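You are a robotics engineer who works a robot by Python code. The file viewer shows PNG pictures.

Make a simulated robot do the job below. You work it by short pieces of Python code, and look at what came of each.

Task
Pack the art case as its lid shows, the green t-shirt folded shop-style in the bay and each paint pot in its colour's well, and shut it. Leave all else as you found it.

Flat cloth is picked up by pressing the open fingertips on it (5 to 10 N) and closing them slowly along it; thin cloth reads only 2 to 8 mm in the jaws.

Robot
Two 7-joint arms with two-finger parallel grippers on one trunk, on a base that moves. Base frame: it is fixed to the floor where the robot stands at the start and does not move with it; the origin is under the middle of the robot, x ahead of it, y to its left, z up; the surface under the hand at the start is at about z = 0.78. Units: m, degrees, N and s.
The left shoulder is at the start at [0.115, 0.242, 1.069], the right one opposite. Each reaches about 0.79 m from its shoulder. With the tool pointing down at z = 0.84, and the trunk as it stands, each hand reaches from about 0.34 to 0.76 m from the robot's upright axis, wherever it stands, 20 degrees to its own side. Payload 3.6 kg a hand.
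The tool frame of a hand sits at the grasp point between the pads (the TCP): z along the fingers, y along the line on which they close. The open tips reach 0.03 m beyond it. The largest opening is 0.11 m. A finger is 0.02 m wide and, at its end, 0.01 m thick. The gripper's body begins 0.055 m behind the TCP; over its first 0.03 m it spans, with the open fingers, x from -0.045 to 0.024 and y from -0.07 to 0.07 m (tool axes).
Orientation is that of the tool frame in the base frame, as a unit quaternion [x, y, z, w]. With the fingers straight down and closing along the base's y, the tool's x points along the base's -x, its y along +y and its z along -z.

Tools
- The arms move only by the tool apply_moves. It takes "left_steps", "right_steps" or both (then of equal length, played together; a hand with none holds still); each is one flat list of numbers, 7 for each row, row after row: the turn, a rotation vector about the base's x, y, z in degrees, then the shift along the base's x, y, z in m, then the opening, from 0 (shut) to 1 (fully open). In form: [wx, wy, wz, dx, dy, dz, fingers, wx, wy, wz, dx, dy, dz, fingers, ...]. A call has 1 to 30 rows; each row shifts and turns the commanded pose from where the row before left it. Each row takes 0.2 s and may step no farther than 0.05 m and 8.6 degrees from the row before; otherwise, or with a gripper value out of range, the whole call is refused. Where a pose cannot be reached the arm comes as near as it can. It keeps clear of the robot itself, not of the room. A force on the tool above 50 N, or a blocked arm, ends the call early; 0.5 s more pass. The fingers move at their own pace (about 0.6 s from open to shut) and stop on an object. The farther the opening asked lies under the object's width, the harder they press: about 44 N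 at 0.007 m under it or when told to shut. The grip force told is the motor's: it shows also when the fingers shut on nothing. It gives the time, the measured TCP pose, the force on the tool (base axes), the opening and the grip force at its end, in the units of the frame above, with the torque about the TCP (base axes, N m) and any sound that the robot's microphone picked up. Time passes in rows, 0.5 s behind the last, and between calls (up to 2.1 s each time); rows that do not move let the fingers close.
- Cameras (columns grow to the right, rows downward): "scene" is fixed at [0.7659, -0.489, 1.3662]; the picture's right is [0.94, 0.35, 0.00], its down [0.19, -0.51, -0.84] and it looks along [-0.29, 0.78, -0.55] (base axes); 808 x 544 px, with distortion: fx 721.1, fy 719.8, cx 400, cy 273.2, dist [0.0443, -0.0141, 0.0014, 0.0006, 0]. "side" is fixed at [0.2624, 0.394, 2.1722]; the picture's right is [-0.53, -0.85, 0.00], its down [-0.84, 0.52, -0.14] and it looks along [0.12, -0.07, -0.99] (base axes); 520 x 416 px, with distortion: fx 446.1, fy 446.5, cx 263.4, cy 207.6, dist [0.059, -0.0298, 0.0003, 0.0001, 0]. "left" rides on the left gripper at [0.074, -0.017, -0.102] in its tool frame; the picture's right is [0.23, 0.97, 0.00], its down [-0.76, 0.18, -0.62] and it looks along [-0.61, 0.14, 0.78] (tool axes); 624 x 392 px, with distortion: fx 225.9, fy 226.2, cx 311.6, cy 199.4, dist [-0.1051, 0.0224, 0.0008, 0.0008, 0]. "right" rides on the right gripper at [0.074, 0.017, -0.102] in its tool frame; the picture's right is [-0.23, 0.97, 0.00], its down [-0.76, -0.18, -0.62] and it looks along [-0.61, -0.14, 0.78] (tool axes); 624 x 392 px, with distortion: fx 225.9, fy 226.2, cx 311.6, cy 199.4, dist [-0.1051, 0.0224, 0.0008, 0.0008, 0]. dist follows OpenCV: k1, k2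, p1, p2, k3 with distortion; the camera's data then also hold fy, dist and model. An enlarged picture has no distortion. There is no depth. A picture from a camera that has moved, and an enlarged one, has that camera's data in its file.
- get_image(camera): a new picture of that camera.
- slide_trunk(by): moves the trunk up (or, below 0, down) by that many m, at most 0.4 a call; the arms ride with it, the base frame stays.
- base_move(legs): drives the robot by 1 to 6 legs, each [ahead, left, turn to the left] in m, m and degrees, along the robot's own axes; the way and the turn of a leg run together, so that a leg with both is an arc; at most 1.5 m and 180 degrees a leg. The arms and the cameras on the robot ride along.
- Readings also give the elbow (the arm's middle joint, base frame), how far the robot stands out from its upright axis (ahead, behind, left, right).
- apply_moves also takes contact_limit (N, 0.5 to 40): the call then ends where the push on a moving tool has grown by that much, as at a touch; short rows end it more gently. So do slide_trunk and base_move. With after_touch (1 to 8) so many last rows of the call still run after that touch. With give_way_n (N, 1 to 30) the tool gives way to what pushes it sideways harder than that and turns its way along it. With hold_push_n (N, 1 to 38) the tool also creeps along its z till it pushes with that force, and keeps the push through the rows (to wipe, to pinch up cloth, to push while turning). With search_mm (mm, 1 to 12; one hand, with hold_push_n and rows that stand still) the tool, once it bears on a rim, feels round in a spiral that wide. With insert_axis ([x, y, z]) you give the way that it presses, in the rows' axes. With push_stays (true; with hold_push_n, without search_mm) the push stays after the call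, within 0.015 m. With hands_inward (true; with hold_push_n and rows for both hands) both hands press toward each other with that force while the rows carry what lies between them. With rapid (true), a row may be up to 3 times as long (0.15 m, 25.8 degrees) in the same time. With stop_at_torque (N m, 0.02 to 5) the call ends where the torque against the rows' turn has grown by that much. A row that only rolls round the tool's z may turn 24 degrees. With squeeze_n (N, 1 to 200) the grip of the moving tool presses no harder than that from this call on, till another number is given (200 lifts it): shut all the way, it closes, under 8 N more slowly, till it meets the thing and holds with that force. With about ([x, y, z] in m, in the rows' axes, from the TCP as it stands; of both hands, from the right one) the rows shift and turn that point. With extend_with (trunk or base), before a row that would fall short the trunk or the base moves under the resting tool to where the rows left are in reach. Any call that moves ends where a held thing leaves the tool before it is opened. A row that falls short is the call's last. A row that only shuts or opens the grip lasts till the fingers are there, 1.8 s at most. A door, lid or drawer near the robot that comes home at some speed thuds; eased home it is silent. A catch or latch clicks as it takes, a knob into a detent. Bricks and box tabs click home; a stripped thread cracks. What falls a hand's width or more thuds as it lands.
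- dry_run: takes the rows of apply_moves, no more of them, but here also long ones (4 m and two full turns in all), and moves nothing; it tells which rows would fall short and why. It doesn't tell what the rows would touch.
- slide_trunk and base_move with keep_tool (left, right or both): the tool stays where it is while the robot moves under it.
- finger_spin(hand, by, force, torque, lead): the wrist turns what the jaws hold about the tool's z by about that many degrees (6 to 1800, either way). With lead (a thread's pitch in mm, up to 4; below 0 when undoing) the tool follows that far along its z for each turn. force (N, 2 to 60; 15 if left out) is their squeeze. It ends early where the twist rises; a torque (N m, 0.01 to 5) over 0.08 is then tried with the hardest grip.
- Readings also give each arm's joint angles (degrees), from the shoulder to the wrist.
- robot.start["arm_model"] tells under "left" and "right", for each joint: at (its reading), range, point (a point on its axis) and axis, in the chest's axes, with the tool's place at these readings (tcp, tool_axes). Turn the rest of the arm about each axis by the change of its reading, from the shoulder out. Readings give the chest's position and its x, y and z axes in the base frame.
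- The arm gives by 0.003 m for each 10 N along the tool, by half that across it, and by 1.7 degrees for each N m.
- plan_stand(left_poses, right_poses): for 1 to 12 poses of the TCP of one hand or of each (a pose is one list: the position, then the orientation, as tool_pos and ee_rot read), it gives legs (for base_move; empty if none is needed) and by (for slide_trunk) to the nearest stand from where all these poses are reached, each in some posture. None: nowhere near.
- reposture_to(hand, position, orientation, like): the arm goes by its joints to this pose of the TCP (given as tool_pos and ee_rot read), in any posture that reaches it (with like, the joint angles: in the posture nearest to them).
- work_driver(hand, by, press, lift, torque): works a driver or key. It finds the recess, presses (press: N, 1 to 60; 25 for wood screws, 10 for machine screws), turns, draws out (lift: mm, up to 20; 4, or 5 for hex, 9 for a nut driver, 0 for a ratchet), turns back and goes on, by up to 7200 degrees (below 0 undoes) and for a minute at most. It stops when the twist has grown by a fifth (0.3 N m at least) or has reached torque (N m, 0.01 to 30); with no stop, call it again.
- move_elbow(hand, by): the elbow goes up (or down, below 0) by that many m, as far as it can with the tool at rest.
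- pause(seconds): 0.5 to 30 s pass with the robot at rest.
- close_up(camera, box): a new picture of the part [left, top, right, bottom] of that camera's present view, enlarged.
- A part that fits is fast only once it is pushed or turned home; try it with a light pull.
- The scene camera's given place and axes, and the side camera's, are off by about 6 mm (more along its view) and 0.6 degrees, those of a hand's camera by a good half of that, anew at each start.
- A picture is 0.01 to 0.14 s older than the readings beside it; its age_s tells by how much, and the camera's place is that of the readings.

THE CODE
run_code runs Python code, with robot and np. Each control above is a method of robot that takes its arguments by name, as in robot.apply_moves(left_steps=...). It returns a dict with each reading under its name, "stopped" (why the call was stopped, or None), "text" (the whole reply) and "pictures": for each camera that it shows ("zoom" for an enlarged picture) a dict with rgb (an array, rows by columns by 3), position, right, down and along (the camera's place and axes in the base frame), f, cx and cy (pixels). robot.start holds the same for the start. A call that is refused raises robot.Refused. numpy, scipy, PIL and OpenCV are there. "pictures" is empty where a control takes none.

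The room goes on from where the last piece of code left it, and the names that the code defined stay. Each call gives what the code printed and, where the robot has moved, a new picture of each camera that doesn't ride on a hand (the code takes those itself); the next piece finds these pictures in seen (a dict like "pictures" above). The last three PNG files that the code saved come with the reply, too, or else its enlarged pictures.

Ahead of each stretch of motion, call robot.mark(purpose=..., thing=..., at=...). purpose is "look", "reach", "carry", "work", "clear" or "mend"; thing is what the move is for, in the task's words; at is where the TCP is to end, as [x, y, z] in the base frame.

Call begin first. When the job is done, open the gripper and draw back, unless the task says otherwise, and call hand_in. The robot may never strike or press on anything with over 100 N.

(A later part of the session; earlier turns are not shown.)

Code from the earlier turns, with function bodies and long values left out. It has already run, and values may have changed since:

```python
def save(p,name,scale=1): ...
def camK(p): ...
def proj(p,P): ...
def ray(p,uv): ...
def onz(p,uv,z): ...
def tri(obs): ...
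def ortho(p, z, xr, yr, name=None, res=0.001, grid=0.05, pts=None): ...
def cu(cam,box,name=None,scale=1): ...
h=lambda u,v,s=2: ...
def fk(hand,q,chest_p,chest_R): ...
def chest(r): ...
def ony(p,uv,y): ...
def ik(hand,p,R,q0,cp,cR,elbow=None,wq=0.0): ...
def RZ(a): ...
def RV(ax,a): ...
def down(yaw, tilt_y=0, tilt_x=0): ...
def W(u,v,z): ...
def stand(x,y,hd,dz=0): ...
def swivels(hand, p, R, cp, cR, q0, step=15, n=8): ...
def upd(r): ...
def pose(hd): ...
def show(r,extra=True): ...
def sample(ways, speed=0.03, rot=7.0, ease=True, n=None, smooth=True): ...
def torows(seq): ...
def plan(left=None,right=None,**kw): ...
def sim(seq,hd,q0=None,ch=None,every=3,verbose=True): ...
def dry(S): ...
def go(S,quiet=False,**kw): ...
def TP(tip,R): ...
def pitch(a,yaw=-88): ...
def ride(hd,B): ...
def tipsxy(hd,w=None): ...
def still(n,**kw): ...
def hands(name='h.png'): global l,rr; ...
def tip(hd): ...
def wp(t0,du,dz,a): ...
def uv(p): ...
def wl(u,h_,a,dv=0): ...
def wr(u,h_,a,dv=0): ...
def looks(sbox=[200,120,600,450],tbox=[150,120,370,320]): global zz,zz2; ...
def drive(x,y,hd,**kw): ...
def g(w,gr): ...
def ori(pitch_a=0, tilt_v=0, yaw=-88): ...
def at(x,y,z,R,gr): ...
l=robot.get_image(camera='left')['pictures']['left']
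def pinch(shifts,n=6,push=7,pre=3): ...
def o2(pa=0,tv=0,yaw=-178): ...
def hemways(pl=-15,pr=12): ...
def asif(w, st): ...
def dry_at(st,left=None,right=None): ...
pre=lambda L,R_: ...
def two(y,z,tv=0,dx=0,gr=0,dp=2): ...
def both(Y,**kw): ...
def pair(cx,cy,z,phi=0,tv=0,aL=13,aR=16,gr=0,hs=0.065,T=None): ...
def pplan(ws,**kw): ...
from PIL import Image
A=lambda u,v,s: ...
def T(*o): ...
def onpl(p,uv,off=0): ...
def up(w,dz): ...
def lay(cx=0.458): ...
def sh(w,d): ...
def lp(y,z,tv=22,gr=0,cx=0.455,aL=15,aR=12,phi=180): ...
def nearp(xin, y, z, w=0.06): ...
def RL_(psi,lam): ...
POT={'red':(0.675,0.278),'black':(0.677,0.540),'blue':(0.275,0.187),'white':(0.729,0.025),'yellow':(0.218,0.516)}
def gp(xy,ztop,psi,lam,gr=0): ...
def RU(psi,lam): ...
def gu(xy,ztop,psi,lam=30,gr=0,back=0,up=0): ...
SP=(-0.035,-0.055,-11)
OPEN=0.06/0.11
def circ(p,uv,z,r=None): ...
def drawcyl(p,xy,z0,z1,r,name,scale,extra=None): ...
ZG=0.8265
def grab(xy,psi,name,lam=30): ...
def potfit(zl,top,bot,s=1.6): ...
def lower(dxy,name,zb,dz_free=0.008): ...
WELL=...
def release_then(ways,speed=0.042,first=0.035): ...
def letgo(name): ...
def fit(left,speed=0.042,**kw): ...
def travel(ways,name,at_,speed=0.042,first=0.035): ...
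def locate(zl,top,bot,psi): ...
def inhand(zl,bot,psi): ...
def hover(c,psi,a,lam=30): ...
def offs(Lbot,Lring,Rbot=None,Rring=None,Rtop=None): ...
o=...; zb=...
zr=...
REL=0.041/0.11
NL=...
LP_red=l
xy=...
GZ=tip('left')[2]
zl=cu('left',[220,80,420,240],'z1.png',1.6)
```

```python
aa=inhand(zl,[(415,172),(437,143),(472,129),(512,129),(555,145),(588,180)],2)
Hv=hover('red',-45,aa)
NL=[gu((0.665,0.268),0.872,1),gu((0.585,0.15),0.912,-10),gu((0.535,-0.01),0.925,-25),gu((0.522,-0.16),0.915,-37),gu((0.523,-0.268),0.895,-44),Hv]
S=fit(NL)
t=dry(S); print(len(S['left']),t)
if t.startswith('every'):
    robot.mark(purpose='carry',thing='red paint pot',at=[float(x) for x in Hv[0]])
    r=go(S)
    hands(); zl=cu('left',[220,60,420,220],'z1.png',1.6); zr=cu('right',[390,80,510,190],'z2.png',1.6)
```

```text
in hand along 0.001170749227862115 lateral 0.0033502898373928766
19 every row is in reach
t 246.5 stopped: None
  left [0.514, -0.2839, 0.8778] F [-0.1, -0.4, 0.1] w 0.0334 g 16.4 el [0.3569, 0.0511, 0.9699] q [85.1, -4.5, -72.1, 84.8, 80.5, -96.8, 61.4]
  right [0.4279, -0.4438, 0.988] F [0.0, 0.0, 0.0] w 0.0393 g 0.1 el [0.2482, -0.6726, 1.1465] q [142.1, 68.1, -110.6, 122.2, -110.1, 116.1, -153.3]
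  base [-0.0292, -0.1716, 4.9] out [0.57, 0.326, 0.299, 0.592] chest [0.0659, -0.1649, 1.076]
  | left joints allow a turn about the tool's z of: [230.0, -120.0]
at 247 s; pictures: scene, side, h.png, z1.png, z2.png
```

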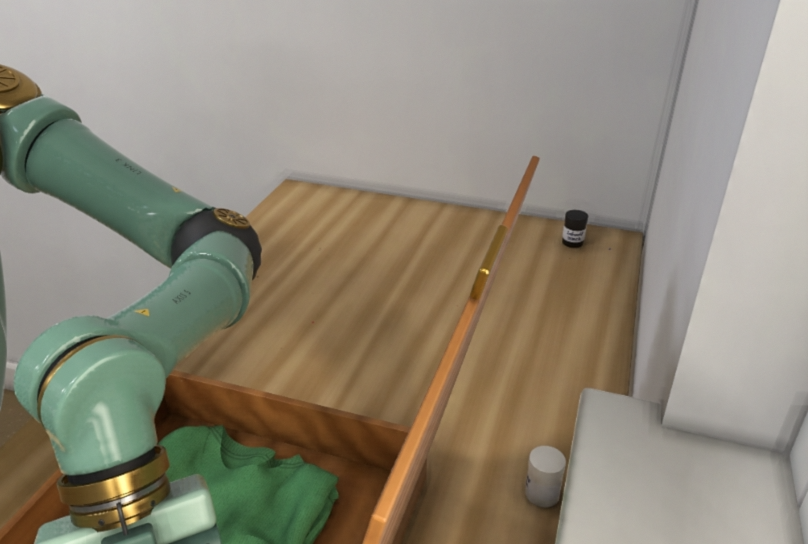

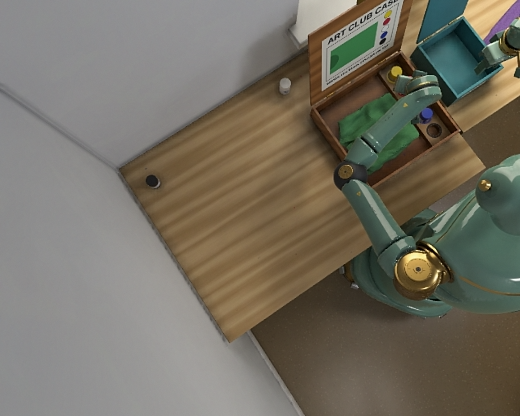

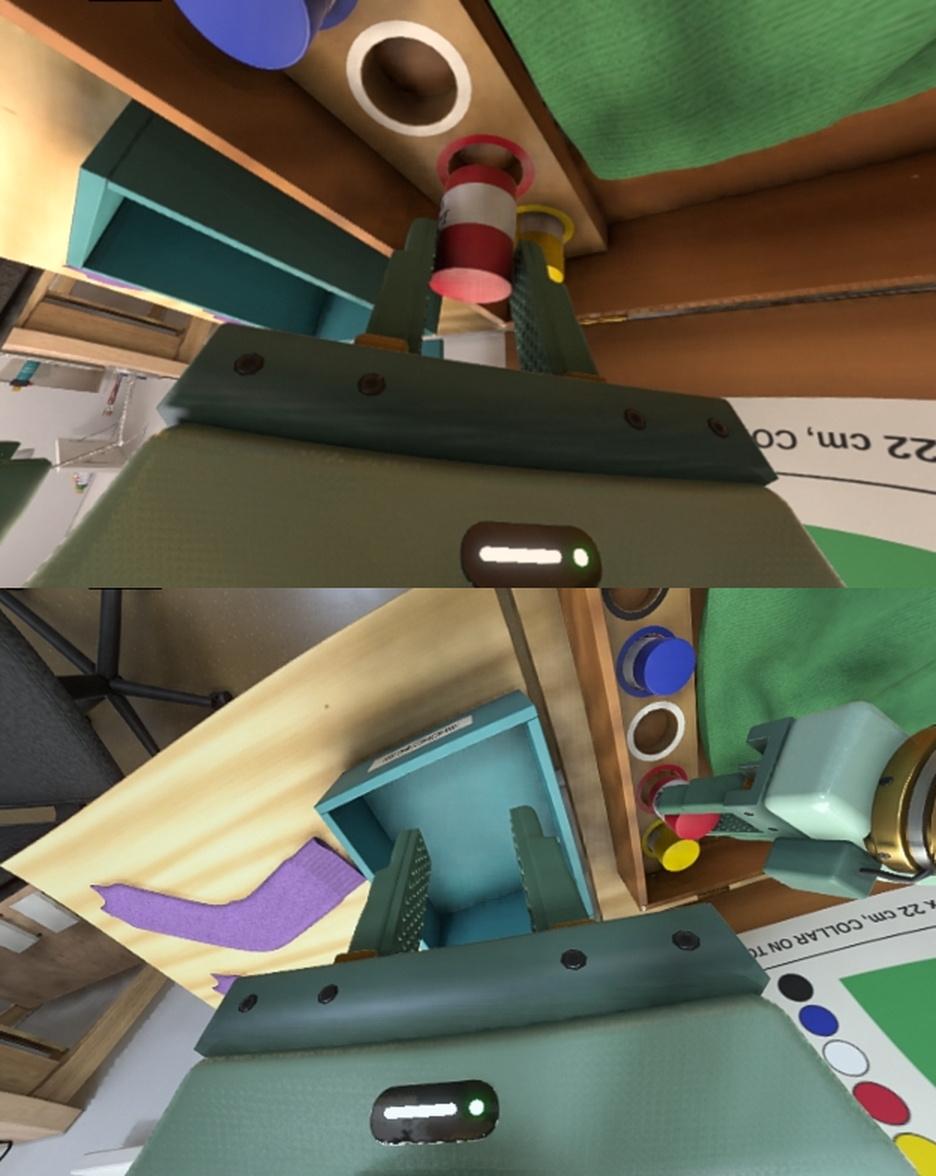

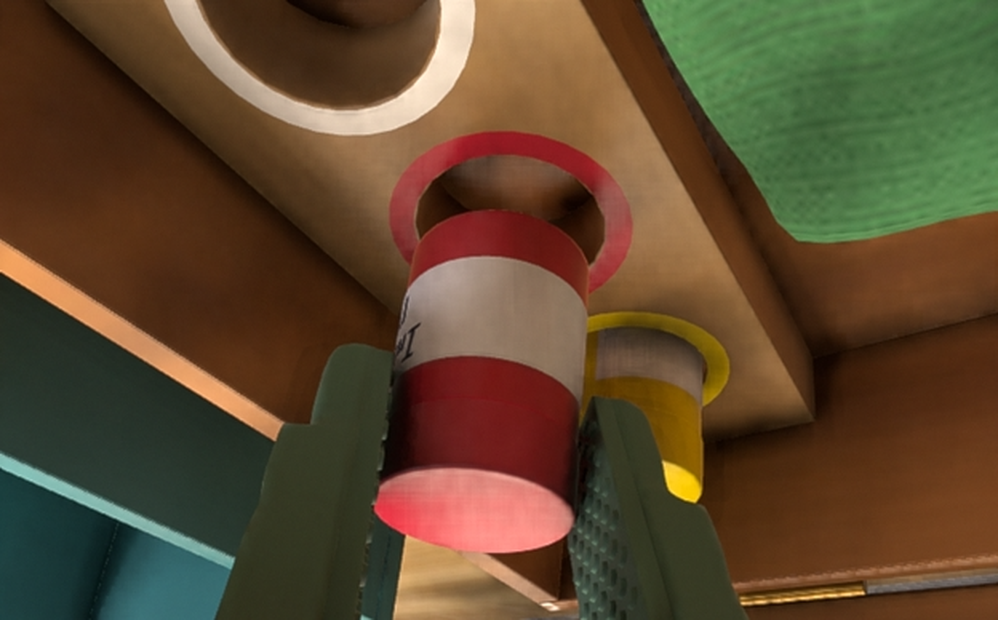

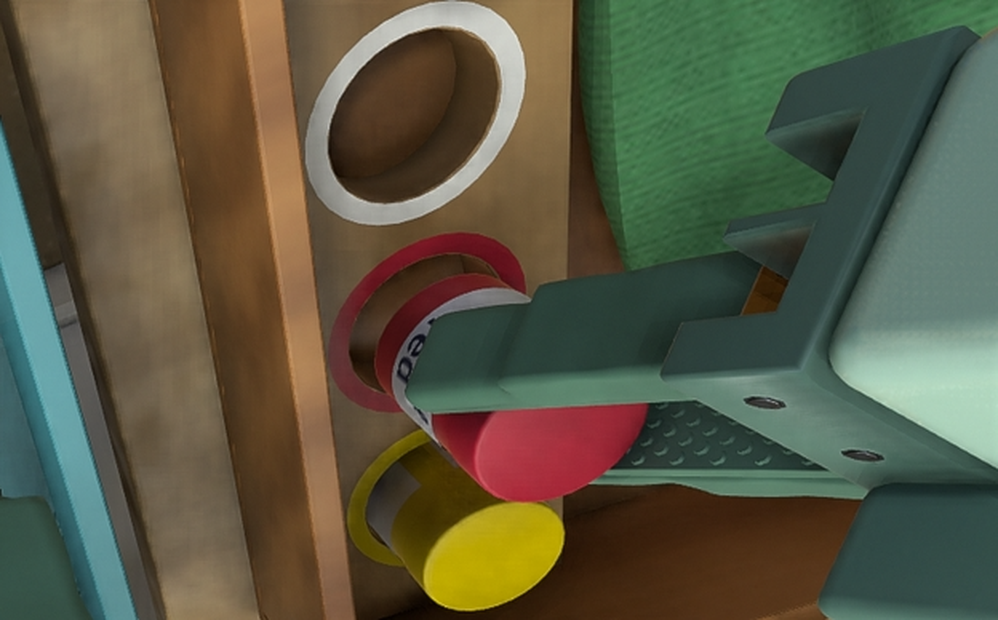

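```python
zb,o=offs([(414,252),(437,224),(472,210),(512,210),(555,226),(586,261)],[(389,212),(407,171),(448,141),(501,131),(556,139),(607,169),(632,219),(623,262),(594,291),(402,255)],
          [(374,362),(380,335),(402,303),(432,283),(463,274),(495,279)],[(328,352),(339,312),(372,268),(418,240),(462,232),(503,245),(524,280),(338,388),(368,410)])
if np.abs(o[0]-o[1]).max()<0.0025:
    r=lower(o.mean(0),'red',zb)
    zl=cu('left',[220,60,420,220],'z1.png',1.6); zr=cu('right',[390,80,510,190],'z2.png',1.6)
```

```text
pot bottom z 0.8188284980352872
L (array([ 0.5276, -0.2909,  0.0246]), 0.0003) (array([ 0.5251, -0.2903]), 0.0001)
R (array([ 0.5269, -0.294 ,  0.024 ]), 0.0002) (array([ 0.5251, -0.2948]), 0.0003)
[array([ 0.0025, -0.0006]), array([0.0018, 0.0008])]
t 248.8 stopped: stopped in row 8 (left hand): the force on the tool changed by as much as was asked; the commanded pose now lies on the row's line, as far along as the tool got
  left [0.5175, -0.2817, 0.8476] F [-1.7, 0.1, 0.7] w 0.0334 g 17.1 el [0.354, 0.0538, 0.9539] q [81.9, -4.2, -73.5, 83.3, 76.6, -93.1, 58.7]
  right [0.4277, -0.4438, 0.988] F [-0.6, -0.5, -0.8] w 0.0393 g 0.0 el [0.2482, -0.6726, 1.1465] q [142.1, 68.1, -110.6, 122.2, -110.1, 116.1, -153.3]
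  base [-0.0292, -0.1716, 4.9] out [0.573, 0.326, 0.299, 0.592] chest [0.0657, -0.1648, 1.076]
  | left joints allow a turn about the tool's z of: [230.0, -130.0]
  | stopped in row 8 (left hand): the force on the tool changed by as much as was asked; the commanded pose now lies on the row's line, as far along as the tool got
pot bottom z 0.7886284980352872 tip [ 0.5281 -0.2923  0.8216]
at 249 s; pictures: scene, side, z1.png, z2.png
```

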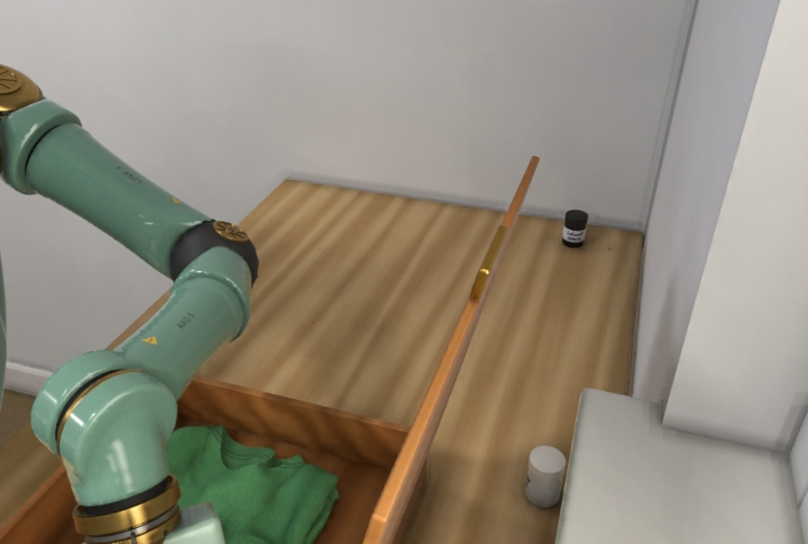

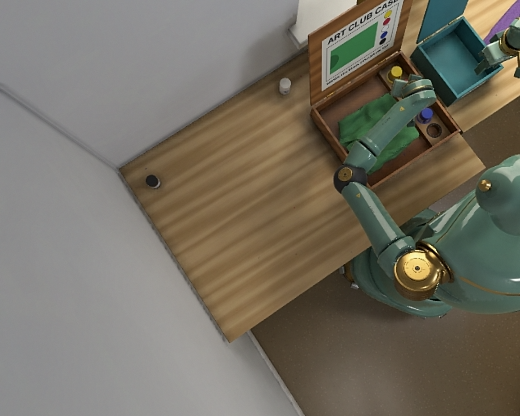

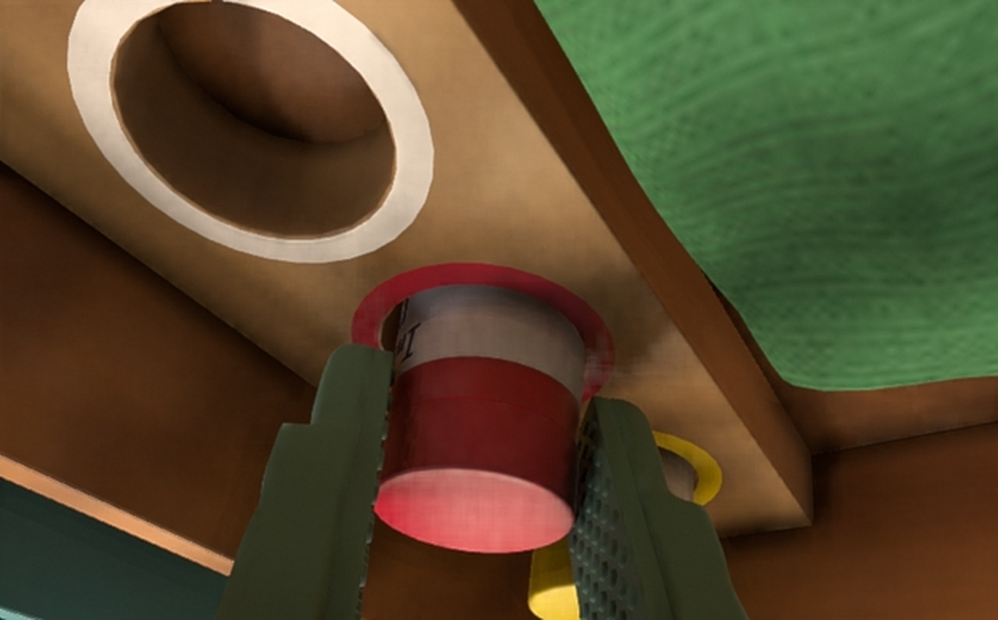

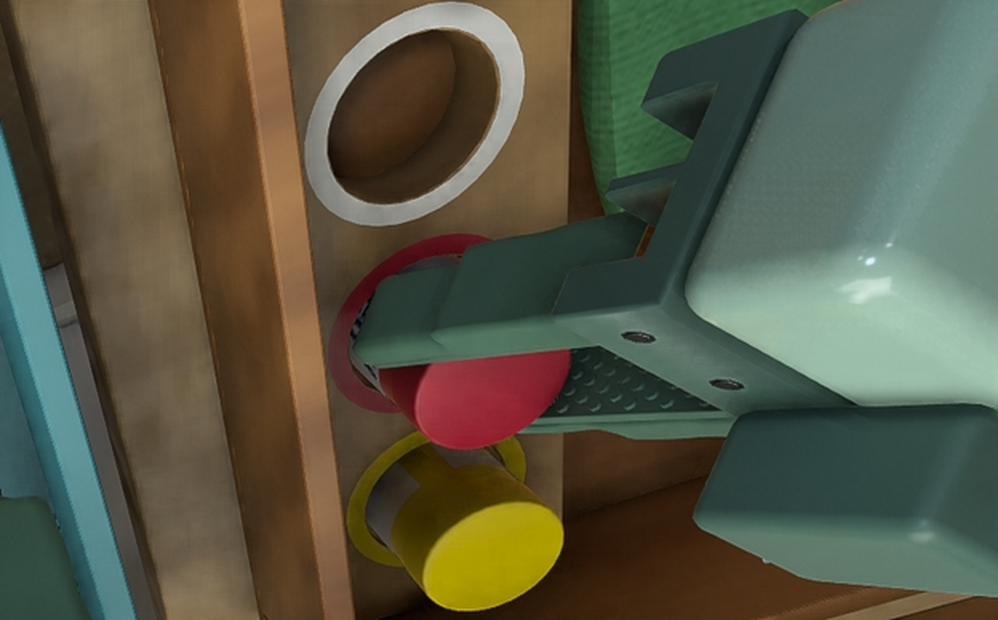

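```python
zs=cu('scene',[490,425,610,520],'z1.png',1.4)
zsd=cu('side',[250,50,330,130],'z2.png',2)
Image.fromarray(LP_red['rgb'][40:200,0:200]).resize((1000,800),Image.LANCZOS).save('z3.png')
```

```text
at 249 s; pictures: z1.png, z2.png, z3.png
```

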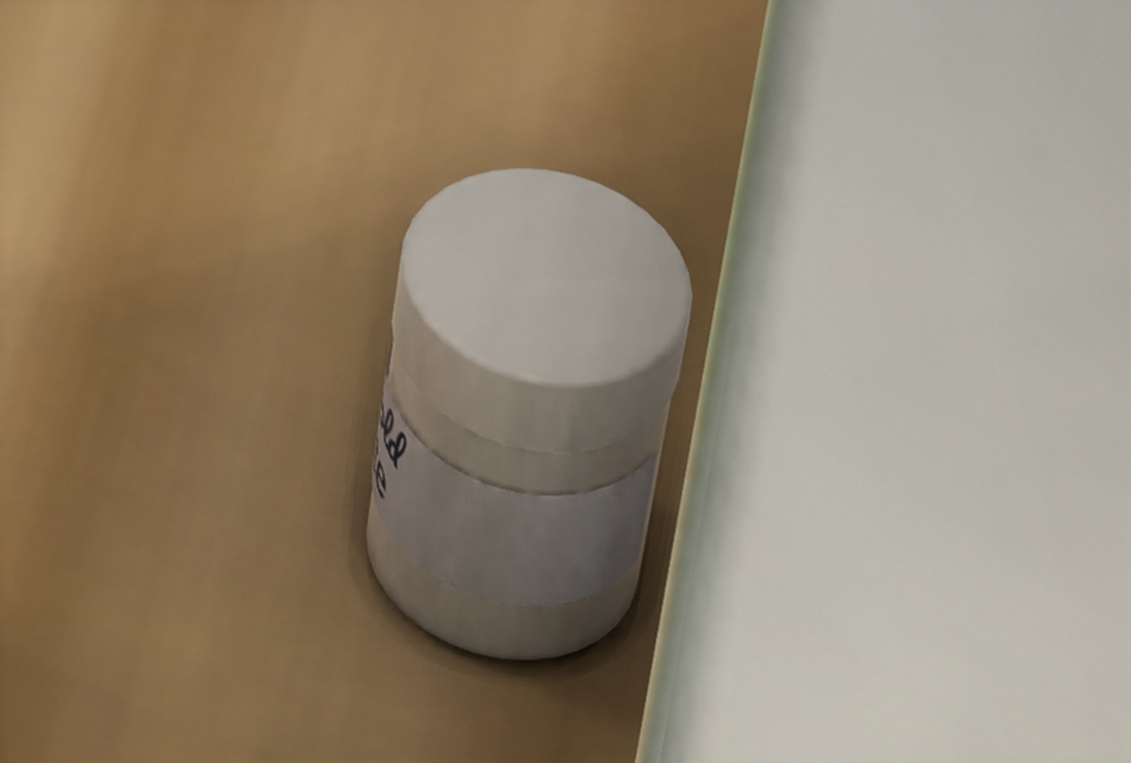

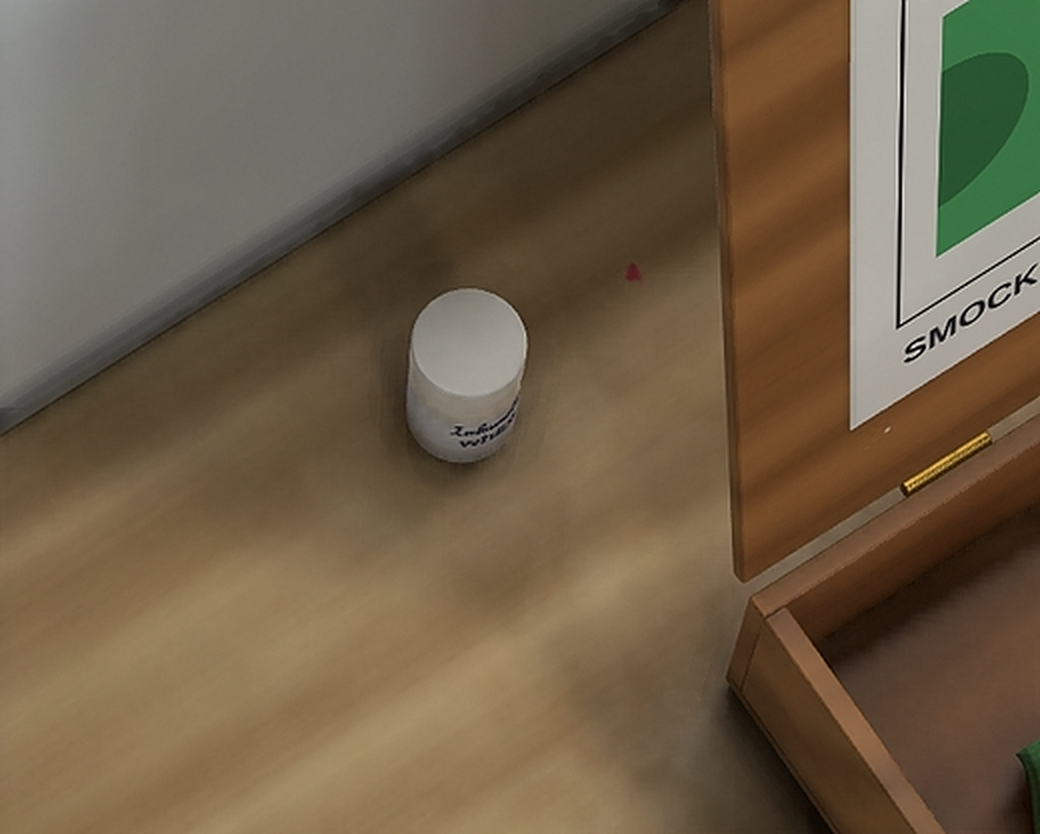

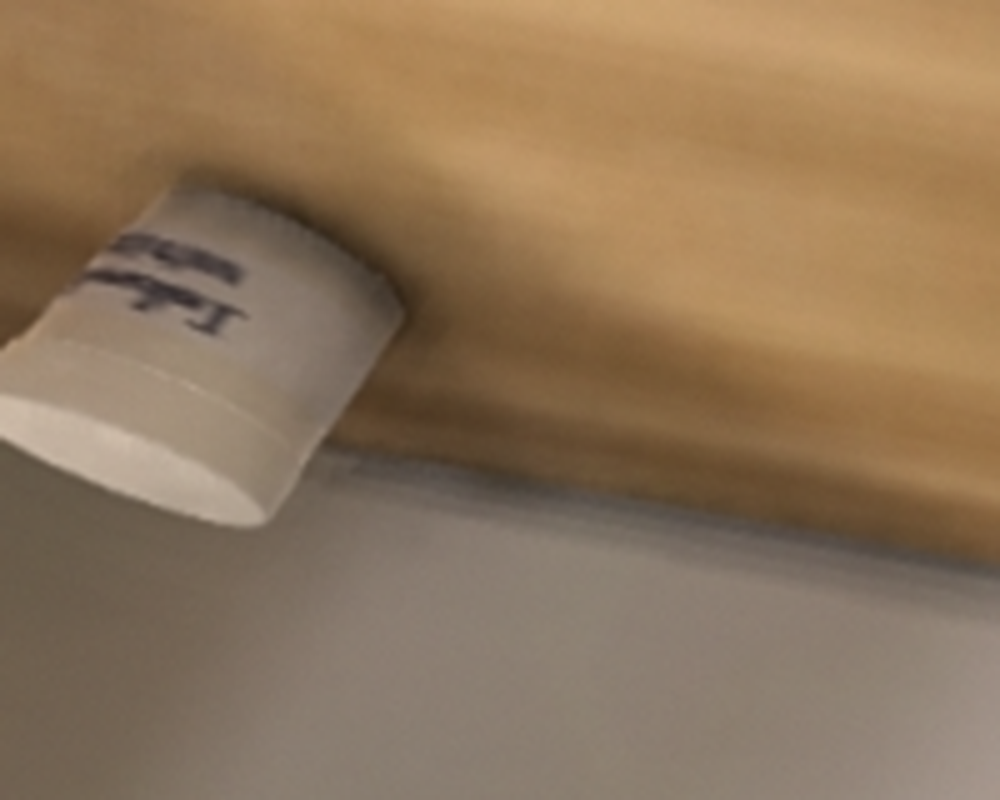

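```python
print('scene top',circ(zs,np.array([(402,250),(430,192),(525,168),(620,200),(690,290),(660,360),(570,385),(470,355)])/1.4,0.8295))
print('side top',circ(zsd,np.array([(412,340),(430,302),(470,289),(510,305),(527,345),(508,383),(468,396),(428,380)])/2,0.8295))
print('tri',T((zs,A(546,276,1.4)),(zsd,A(469,342,2)),(LP_red,(125/5,40+460/5))))
print('table back edge',onz(zsd,[A(0,435,2),A(400,182,2),A(680,8,2)],0.7795))
print('lid corner low',onz(zsd,[A(743,581,2)],0.852),'case corner',onz(zsd,[A(750,597,2)],0.848))
sdp=robot.get_image(camera='side')['pictures']['side']; scp=robot.get_image(camera='scene')['pictures']['scene']
print('lid top-left',T((sdp,(308.2,35.5)),(scp,(535,157))))
def gpts(p,R,w):
    P=[]
    for x in(-0.026,0.026):
        for y in np.linspace(-0.072,0.072,7):
            for z in np.linspace(-0.055,-0.115,4): P.append((x,y,z))
    for y in(-0.022,0.022):
        for z in(-0.06,-0.10,-0.12): P.append((-0.048,y,z))
    for sx in(-1,1):
        for sy in(-1,1):
            for z,t in((0.03,0.011),(0.0,0.016),(-0.05,0.018)): P.append((sx*0.01,sy*(w/2+t),z))
            for z in(-0.085,-0.12): P.append((0.078+sx*0.02,-0.017+sy*0.02,z))
    for a in np.linspace(0,2*np.pi,12,endpoint=False):
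        for z in(-0.13,-0.16,-0.19,-0.23): P.append((0.05*np.cos(a),0.05*np.sin(a),z))
    return p+np.array(P)@R.T
def boxd(P,c,Rb,h):
    q=np.abs((P-c)@Rb)-h; return (np.linalg.norm(np.maximum(q,0),axis=1)+np.minimum(q.max(1),0)).min()
Rc=RZ(2)
def lidbox(ang):
    Rl=Rc@RV(np.array([0,1.,0]),ang)   # closed lid points along -x
    hinge=np.array([0.621,-0.167,0.851])
    return hinge+Rl@np.array([-0.153,0,0.003]),Rl,np.array([0.153,0.168,0.006])
def clr(p,R,w=0.06):
    P=gpts(p,R,w)
    return dict(lid=round(boxd(P,*lidbox(103)),3),case=round(boxd(P,np.array([0.467,-0.172,0.814]),Rc,np.array([0.154,0.168,0.035])),3),wall=round(float((0.803-0.035*P[:,1]-P[:,0]).min()),3),sill=round(boxd(P,np.array([0.8,-0.233,0.96]),Rc,np.array([0.047,0.2,0.02])),3),lwall=round(float((0.595+0.036*(P[:,0]-0.14)-P[:,1]).min()),3))
c_,Rl,h_=lidbox(103); print('model top-left',c_+Rl@np.array([-0.153,0.168,0]))
for psi in(-40,-46,-52,-58,-64):
    for back in(0,0.04):
        w_=gu((0.732,0.024),ZG,psi,back=back); print(psi,back,clr(w_[0],w_[1]))
```

```text
scene top (array([0.7287, 0.02  , 0.0172]), 0.0007)
side top (array([0.7269, 0.0267, 0.0172]), 0.0002)
tri (array([0.7291, 0.0245, 0.8288]), [0.003, 0.0025, 0.0036])
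table back edge [[ 0.795   0.1531  0.7795]
 [ 0.8003  0.0034  0.7795]
 [ 0.8032 -0.1022  0.7795]]
lid corner low [[0.6147 0.0036 0.852 ]] case corner [[0.6105 0.0033 0.848 ]]
lid top-left (array([0.6885, 0.0027, 1.1485]), [0.0006, 0.0006])
model top-left [0.6869 0.0034 1.1485]
-40 0 {'lid': np.float64(0.001), 'case': np.float64(0.034), 'wall': 0.035, 'sill': np.float64(0.058), 'lwall': 0.46}
-40 0.04 {'lid': np.float64(0.001), 'case': np.float64(0.06), 'wall': 0.05, 'sill': np.float64(0.071), 'lwall': 0.446}
-46 0 {'lid': np.float64(0.006), 'case': np.float64(0.037), 'wall': 0.029, 'sill': np.float64(0.06), 'lwall': 0.452}
-46 0.04 {'lid': np.float64(0.006), 'case': np.float64(0.062), 'wall': 0.042, 'sill': np.float64(0.074), 'lwall': 0.437}
-52 0 {'lid': np.float64(0.011), 'case': np.float64(0.043), 'wall': 0.022, 'sill': np.float64(0.062), 'lwall': 0.444}
-52 0.04 {'lid': np.float64(0.011), 'case': np.float64(0.064), 'wall': 0.034, 'sill': np.float64(0.076), 'lwall': 0.427}
-58 0 {'lid': np.float64(0.018), 'case': np.float64(0.05), 'wall': 0.017, 'sill': np.float64(0.064), 'lwall': 0.436}
-58 0.04 {'lid': np.float64(0.018), 'case': np.float64(0.068), 'wall': 0.027, 'sill': np.float64(0.079), 'lwall': 0.419}
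-64 0 {'lid': np.float64(0.022), 'case': np.float64(0.059), 'wall': 0.012, 'sill': np.float64(0.066), 'lwall': 0.431}
-64 0.04 {'lid': np.float64(0.026), 'case': np.float64(0.072), 'wall': 0.02, 'sill': np.float64(0.081), 'lwall': 0.413}
at 249 s; pictures: none, as the robot has not moved
```

```python
letgo('red')
p,R=pose('left')
NL=[(p-R[:,2]*0.01+[0,0,0.035],R,REL),gu((0.515,-0.20),0.91,-43,gr=OPEN)]
S=fit(NL,0.035)
robot.mark(purpose='clear',thing='red paint pot',at=[float(x) for x in NL[-1][0]])
r=go(S,quiet=True)
robot.mark(purpose='reach',thing='white paint pot',at=[float(x) for x in gu((0.730,0.023),ZG,-57)[0]])
r=drive(*SP)
print(tip('left'))
NL=[gu((0.52,-0.03),0.92,-58,gr=OPEN),gu((0.585,0.10),0.905,-57,gr=OPEN),gu((0.675,0.105),0.89,-57,gr=OPEN),gu((0.730,0.023),ZG,-57,gr=OPEN,back=0.04)]
S=fit(NL,0.036); print(len(S['left']),dry(S))
for w_ in S['left']: print(np.round(w_[0],3),{k:float(v) for k,v in clr(w_[0],w_[1]).items()})
a=sim(S['left'],'left',every=4)
```

```text
opened 0.0413 None
t 252.7 stopped: None
  left [0.4742, -0.2173, 0.9226] F [0.4, -0.4, 0.1] w 0.0598 g 0.1 el [0.4255, 0.1378, 0.9904] q [88.6, 11.2, -68.2, 102.5, 91.5, -104.2, 67.6]
  right [0.3306, -0.4407, 0.9889] F [0.0, 0.0, -0.4] w 0.0393 g 0.1 el [0.0963, -0.6078, 1.1454] q [142.1, 68.1, -110.6, 122.3, -110.1, 116.1, -153.3]
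  base [-0.0366, -0.0515, -11.0] out [0.576, 0.319, 0.335, 0.593] chest [0.0602, -0.0733, 1.0753]
[ 0.482  -0.2303  0.8967]
18 every row is in reach
[ 0.474 -0.217  0.923] {'lid': 0.107, 'case': 0.043, 'wall': 0.276, 'sill': 0.218, 'lwall': 0.678}
[ 0.475 -0.205  0.924] {'lid': 0.106, 'case': 0.044, 'wall': 0.275, 'sill': 0.217, 'lwall': 0.666}
[ 0.477 -0.18   0.927] {'lid': 0.104, 'case': 0.047, 'wall': 0.272, 'sill': 0.214, 'lwall': 0.641}
[ 0.482 -0.145  0.929] {'lid': 0.098, 'case': 0.049, 'wall': 0.266, 'sill': 0.208, 'lwall': 0.607}
[ 0.489 -0.111  0.931] {'lid': 0.091, 'case': 0.051, 'wall': 0.258, 'sill': 0.2, 'lwall': 0.573}
[ 0.497 -0.077  0.932] {'lid': 0.082, 'case': 0.052, 'wall': 0.249, 'sill': 0.191, 'lwall': 0.54}
[ 0.506 -0.045  0.932] {'lid': 0.072, 'case': 0.052, 'wall': 0.239, 'sill': 0.185, 'lwall': 0.508}
[ 0.515 -0.012  0.932] {'lid': 0.062, 'case': 0.052, 'wall': 0.228, 'sill': 0.185, 'lwall': 0.476}
[0.527 0.026 0.93 ] {'lid': 0.057, 'case': 0.05, 'wall': 0.216, 'sill': 0.186, 'lwall': 0.438}
[0.541 0.065 0.926] {'lid': 0.075, 'case': 0.061, 'wall': 0.2, 'sill': 0.191, 'lwall': 0.4}
[0.558 0.096 0.922] {'lid': 0.099, 'case': 0.076, 'wall': 0.182, 'sill': 0.198, 'lwall': 0.37}
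[0.578 0.111 0.917] {'lid': 0.093, 'case': 0.084, 'wall': 0.162, 'sill': 0.196, 'lwall': 0.356}
[0.61  0.114 0.912] {'lid': 0.078, 'case': 0.083, 'wall': 0.13, 'sill': 0.182, 'lwall': 0.354}
[0.649 0.116 0.906] {'lid': 0.072, 'case': 0.082, 'wall': 0.091, 'sill': 0.169, 'lwall': 0.354}
[0.676 0.114 0.899] {'lid': 0.074, 'case': 0.086, 'wall': 0.063, 'sill': 0.151, 'lwall': 0.357}
[0.697 0.091 0.888] {'lid': 0.054, 'case': 0.079, 'wall': 0.044, 'sill': 0.12, 'lwall': 0.381}
[0.708 0.065 0.878] {'lid': 0.028, 'case': 0.072, 'wall': 0.034, 'sill': 0.093, 'lwall': 0.407}
[0.712 0.051 0.873] {'lid': 0.015, 'case': 0.065, 'wall': 0.03, 'sill': 0.079, 'lwall': 0.421}
   l 0 [ 0.4749 -0.2048  0.9241] [  88.   13.  -68.  104.   92. -104.   67.] err 0.000 el [0.4264 0.1497 0.9906] wr [ 0.4251 -0.1229  1.0882]
   l 4 [ 0.4968 -0.0775  0.9316] [  85.   35.  -61.  118.  101. -104.   59.] err 0.000 el [0.406  0.2696 0.9897] wr [0.4467 0.0035 1.096 ]
   l 8 [0.5407 0.0652 0.9264] [ 76.  57. -49. 116. 109. -97.  34.] err 0.000 el [0.3403 0.3737 0.9944] wr [0.4896 0.1453 1.0909]
   l 12 [0.6488 0.1156 0.9065] [ 77.  50. -47.  87. 109. -97.  11.] err 0.000 el [0.3635 0.3434 0.9856] wr [0.597  0.1952 1.071 ]
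   l 16 [0.712  0.0507 0.8731] [ 82.  32. -49.  65. 100. -92.   3.] err 0.000 el [0.4071 0.258  0.9793] wr [0.6603 0.1303 1.0377]
at 253 s; pictures: scene, side
```

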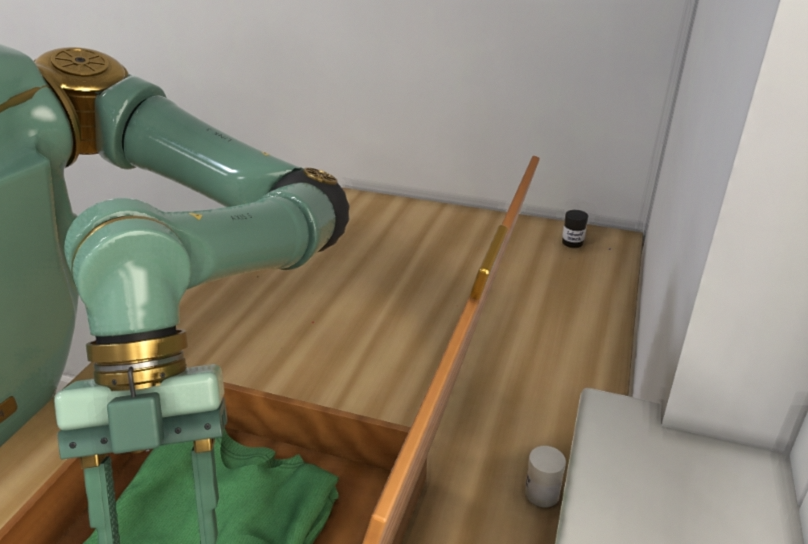

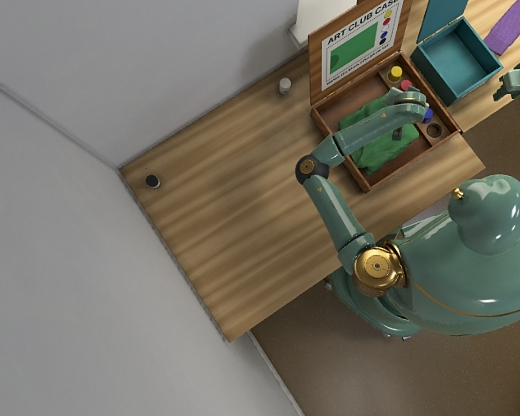

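```python
NL=[gu((0.525,-0.04),0.92,-58,gr=OPEN),gu((0.59,0.082),0.905,-58,gr=OPEN),gu((0.677,0.09),0.89,-58,gr=OPEN),gu((0.730,0.024),ZG,-58,gr=OPEN,back=0.04)]
S=fit(NL,0.036); t=dry(S); print(len(S['left']),t,[float(clr(w_[0],w_[1])['lid']) for w_ in S['left']])
if t.startswith('every'):
    r=go(S)
    hands(); zl=cu('left',[220,80,420,240],'z1.png',1.6); zsd=cu('side',[240,40,340,140],'z2.png',2)
```

```text
17 every row is in reach [0.107, 0.106, 0.102, 0.095, 0.087, 0.077, 0.066, 0.054, 0.048, 0.067, 0.084, 0.069, 0.057, 0.06, 0.051, 0.029, 0.017]
t 257.1 stopped: None
  left [0.712, 0.051, 0.8754] F [-0.7, 0.4, -0.6] w 0.0598 g 0.1 el [0.4071, 0.2567, 0.9804] q [82.1, 32.3, -48.5, 64.5, 99.9, -92.8, 1.6]
  right [0.3322, -0.4396, 0.9881] F [-0.2, 0.3, 0.1] w 0.0393 g 0.0 el [0.0995, -0.6065, 1.1448] q [142.3, 68.1, -110.6, 122.2, -110.1, 116.3, -153.4]
  base [-0.0366, -0.0517, -10.9] out [0.76, 0.319, 0.465, 0.592] chest [0.0595, -0.0727, 1.0736]
  | left joints allow a turn about the tool's z of: [170.0, -170.0]
at 257 s; pictures: scene, side, h.png, z1.png, z2.png
```

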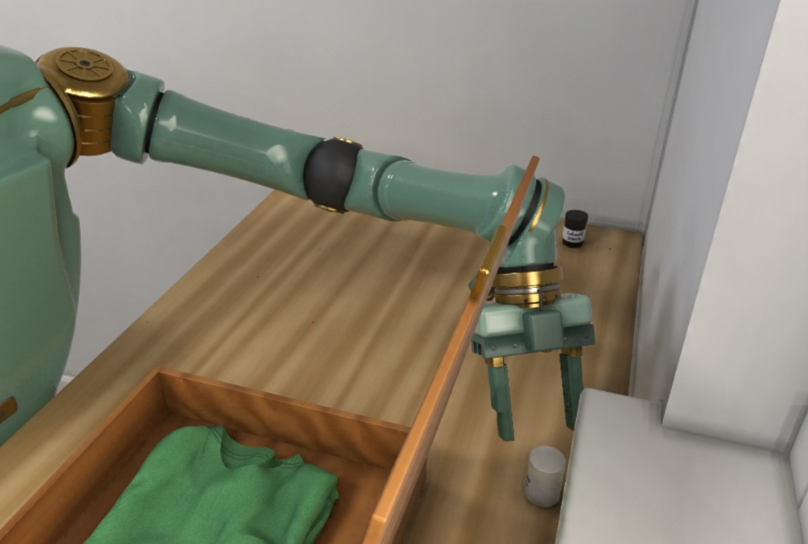

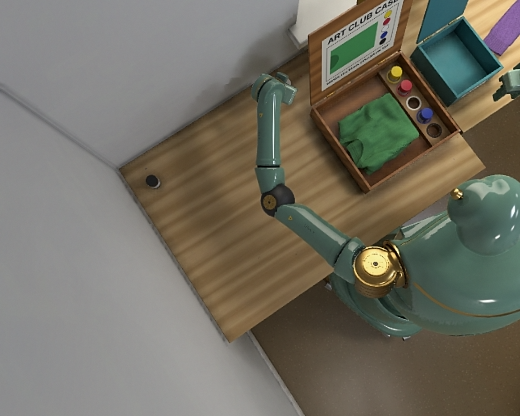

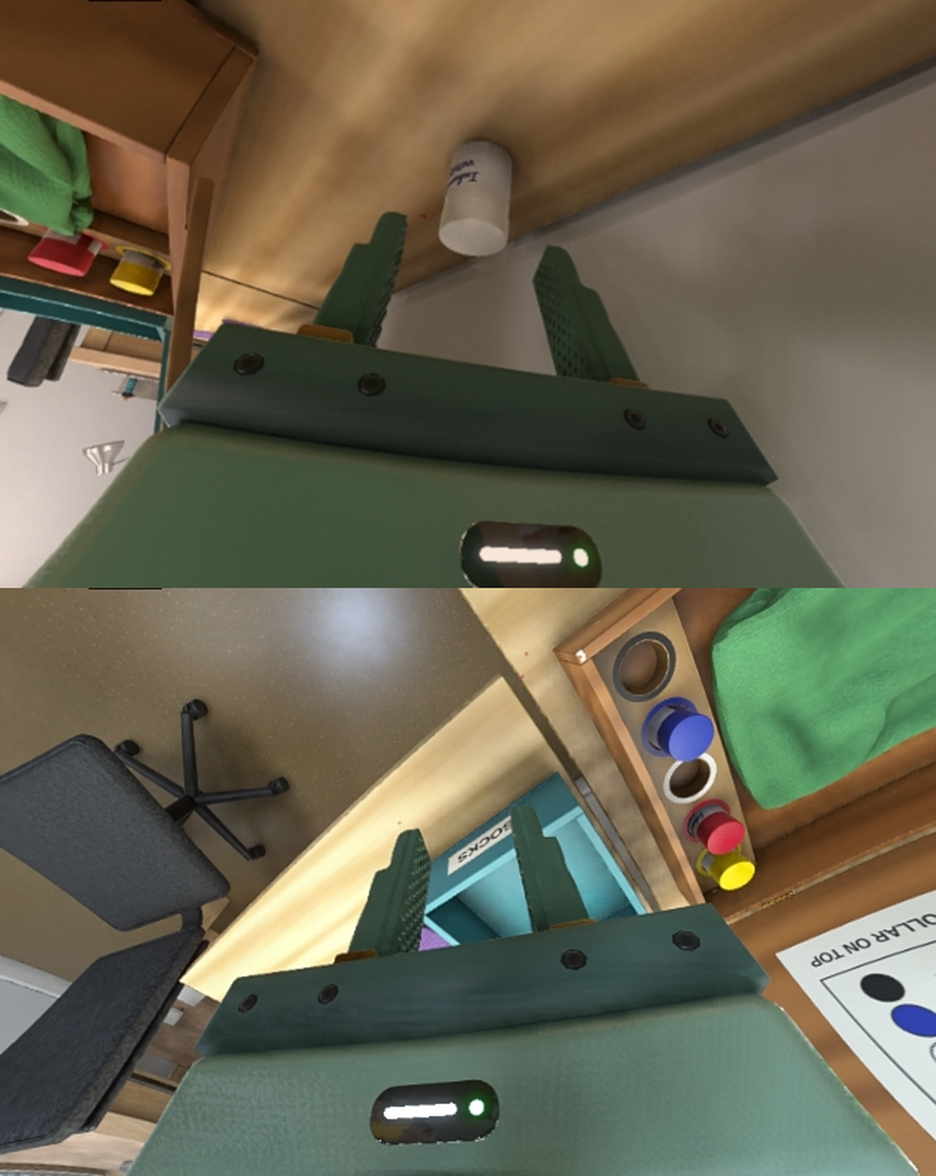

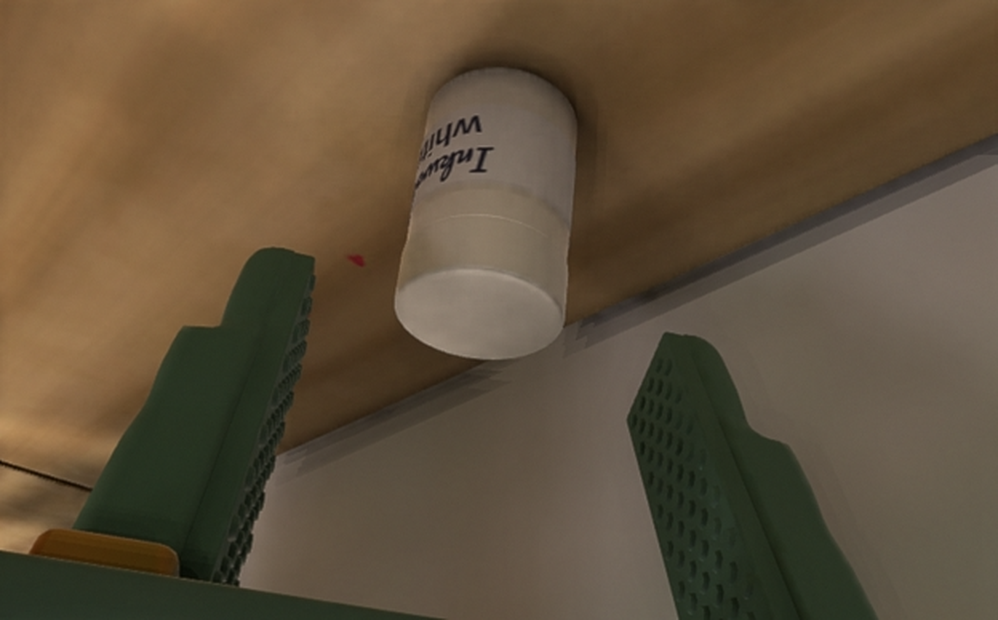

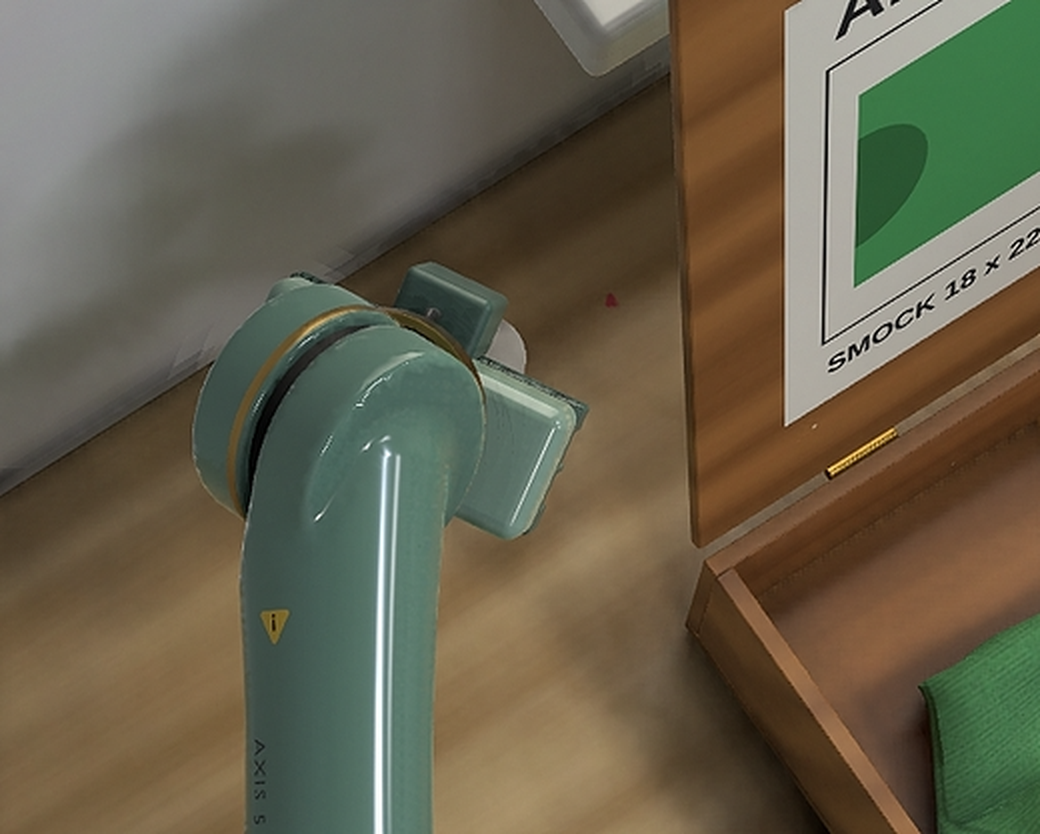

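```python
zlid=cu('left',[20,20,220,300],'z2.png',1.6)
xy=locate(zl,[(395,303),(417,277),(472,268),(527,282),(564,319),(544,350),(492,360),(438,350),(405,329)],[(428,108),(444,82),(474,68),(510,67),(549,83),(575,113)],-58)
r=grab(xy,-58,'white')
GZ=tip('left')[2]; print(tip('left'))
zl=cu('left',[220,80,420,240],'z1.png',1.6)
```

```text
(array([0.7379, 0.023 , 0.0181]), 0.0003) (array([0.7354, 0.0252]), 0.0005)
pot at [0.7336 0.0231]
t 260.8 stopped: None
  left [0.7266, 0.0346, 0.8363] F [-0.3, -0.5, -0.7] w 0.034 g 21.1 el [0.4142, 0.2302, 0.9726] q [81.5, 26.7, -48.9, 55.3, 95.9, -88.5, -4.5]
  right [0.3322, -0.4395, 0.9882] F [-0.2, -0.3, -0.5] w 0.0393 g 0.1 el [0.0995, -0.6065, 1.1448] q [142.3, 68.1, -110.6, 122.2, -110.1, 116.3, -153.4]
  base [-0.0366, -0.0517, -10.9] out [0.768, 0.319, 0.437, 0.592] chest [0.0595, -0.0726, 1.0736]
  | left joints allow a turn about the tool's z of: [160.0, -180.0]
[0.7344 0.022  0.8102]
at 261 s; pictures: scene, side, z2.png, z1.png
```

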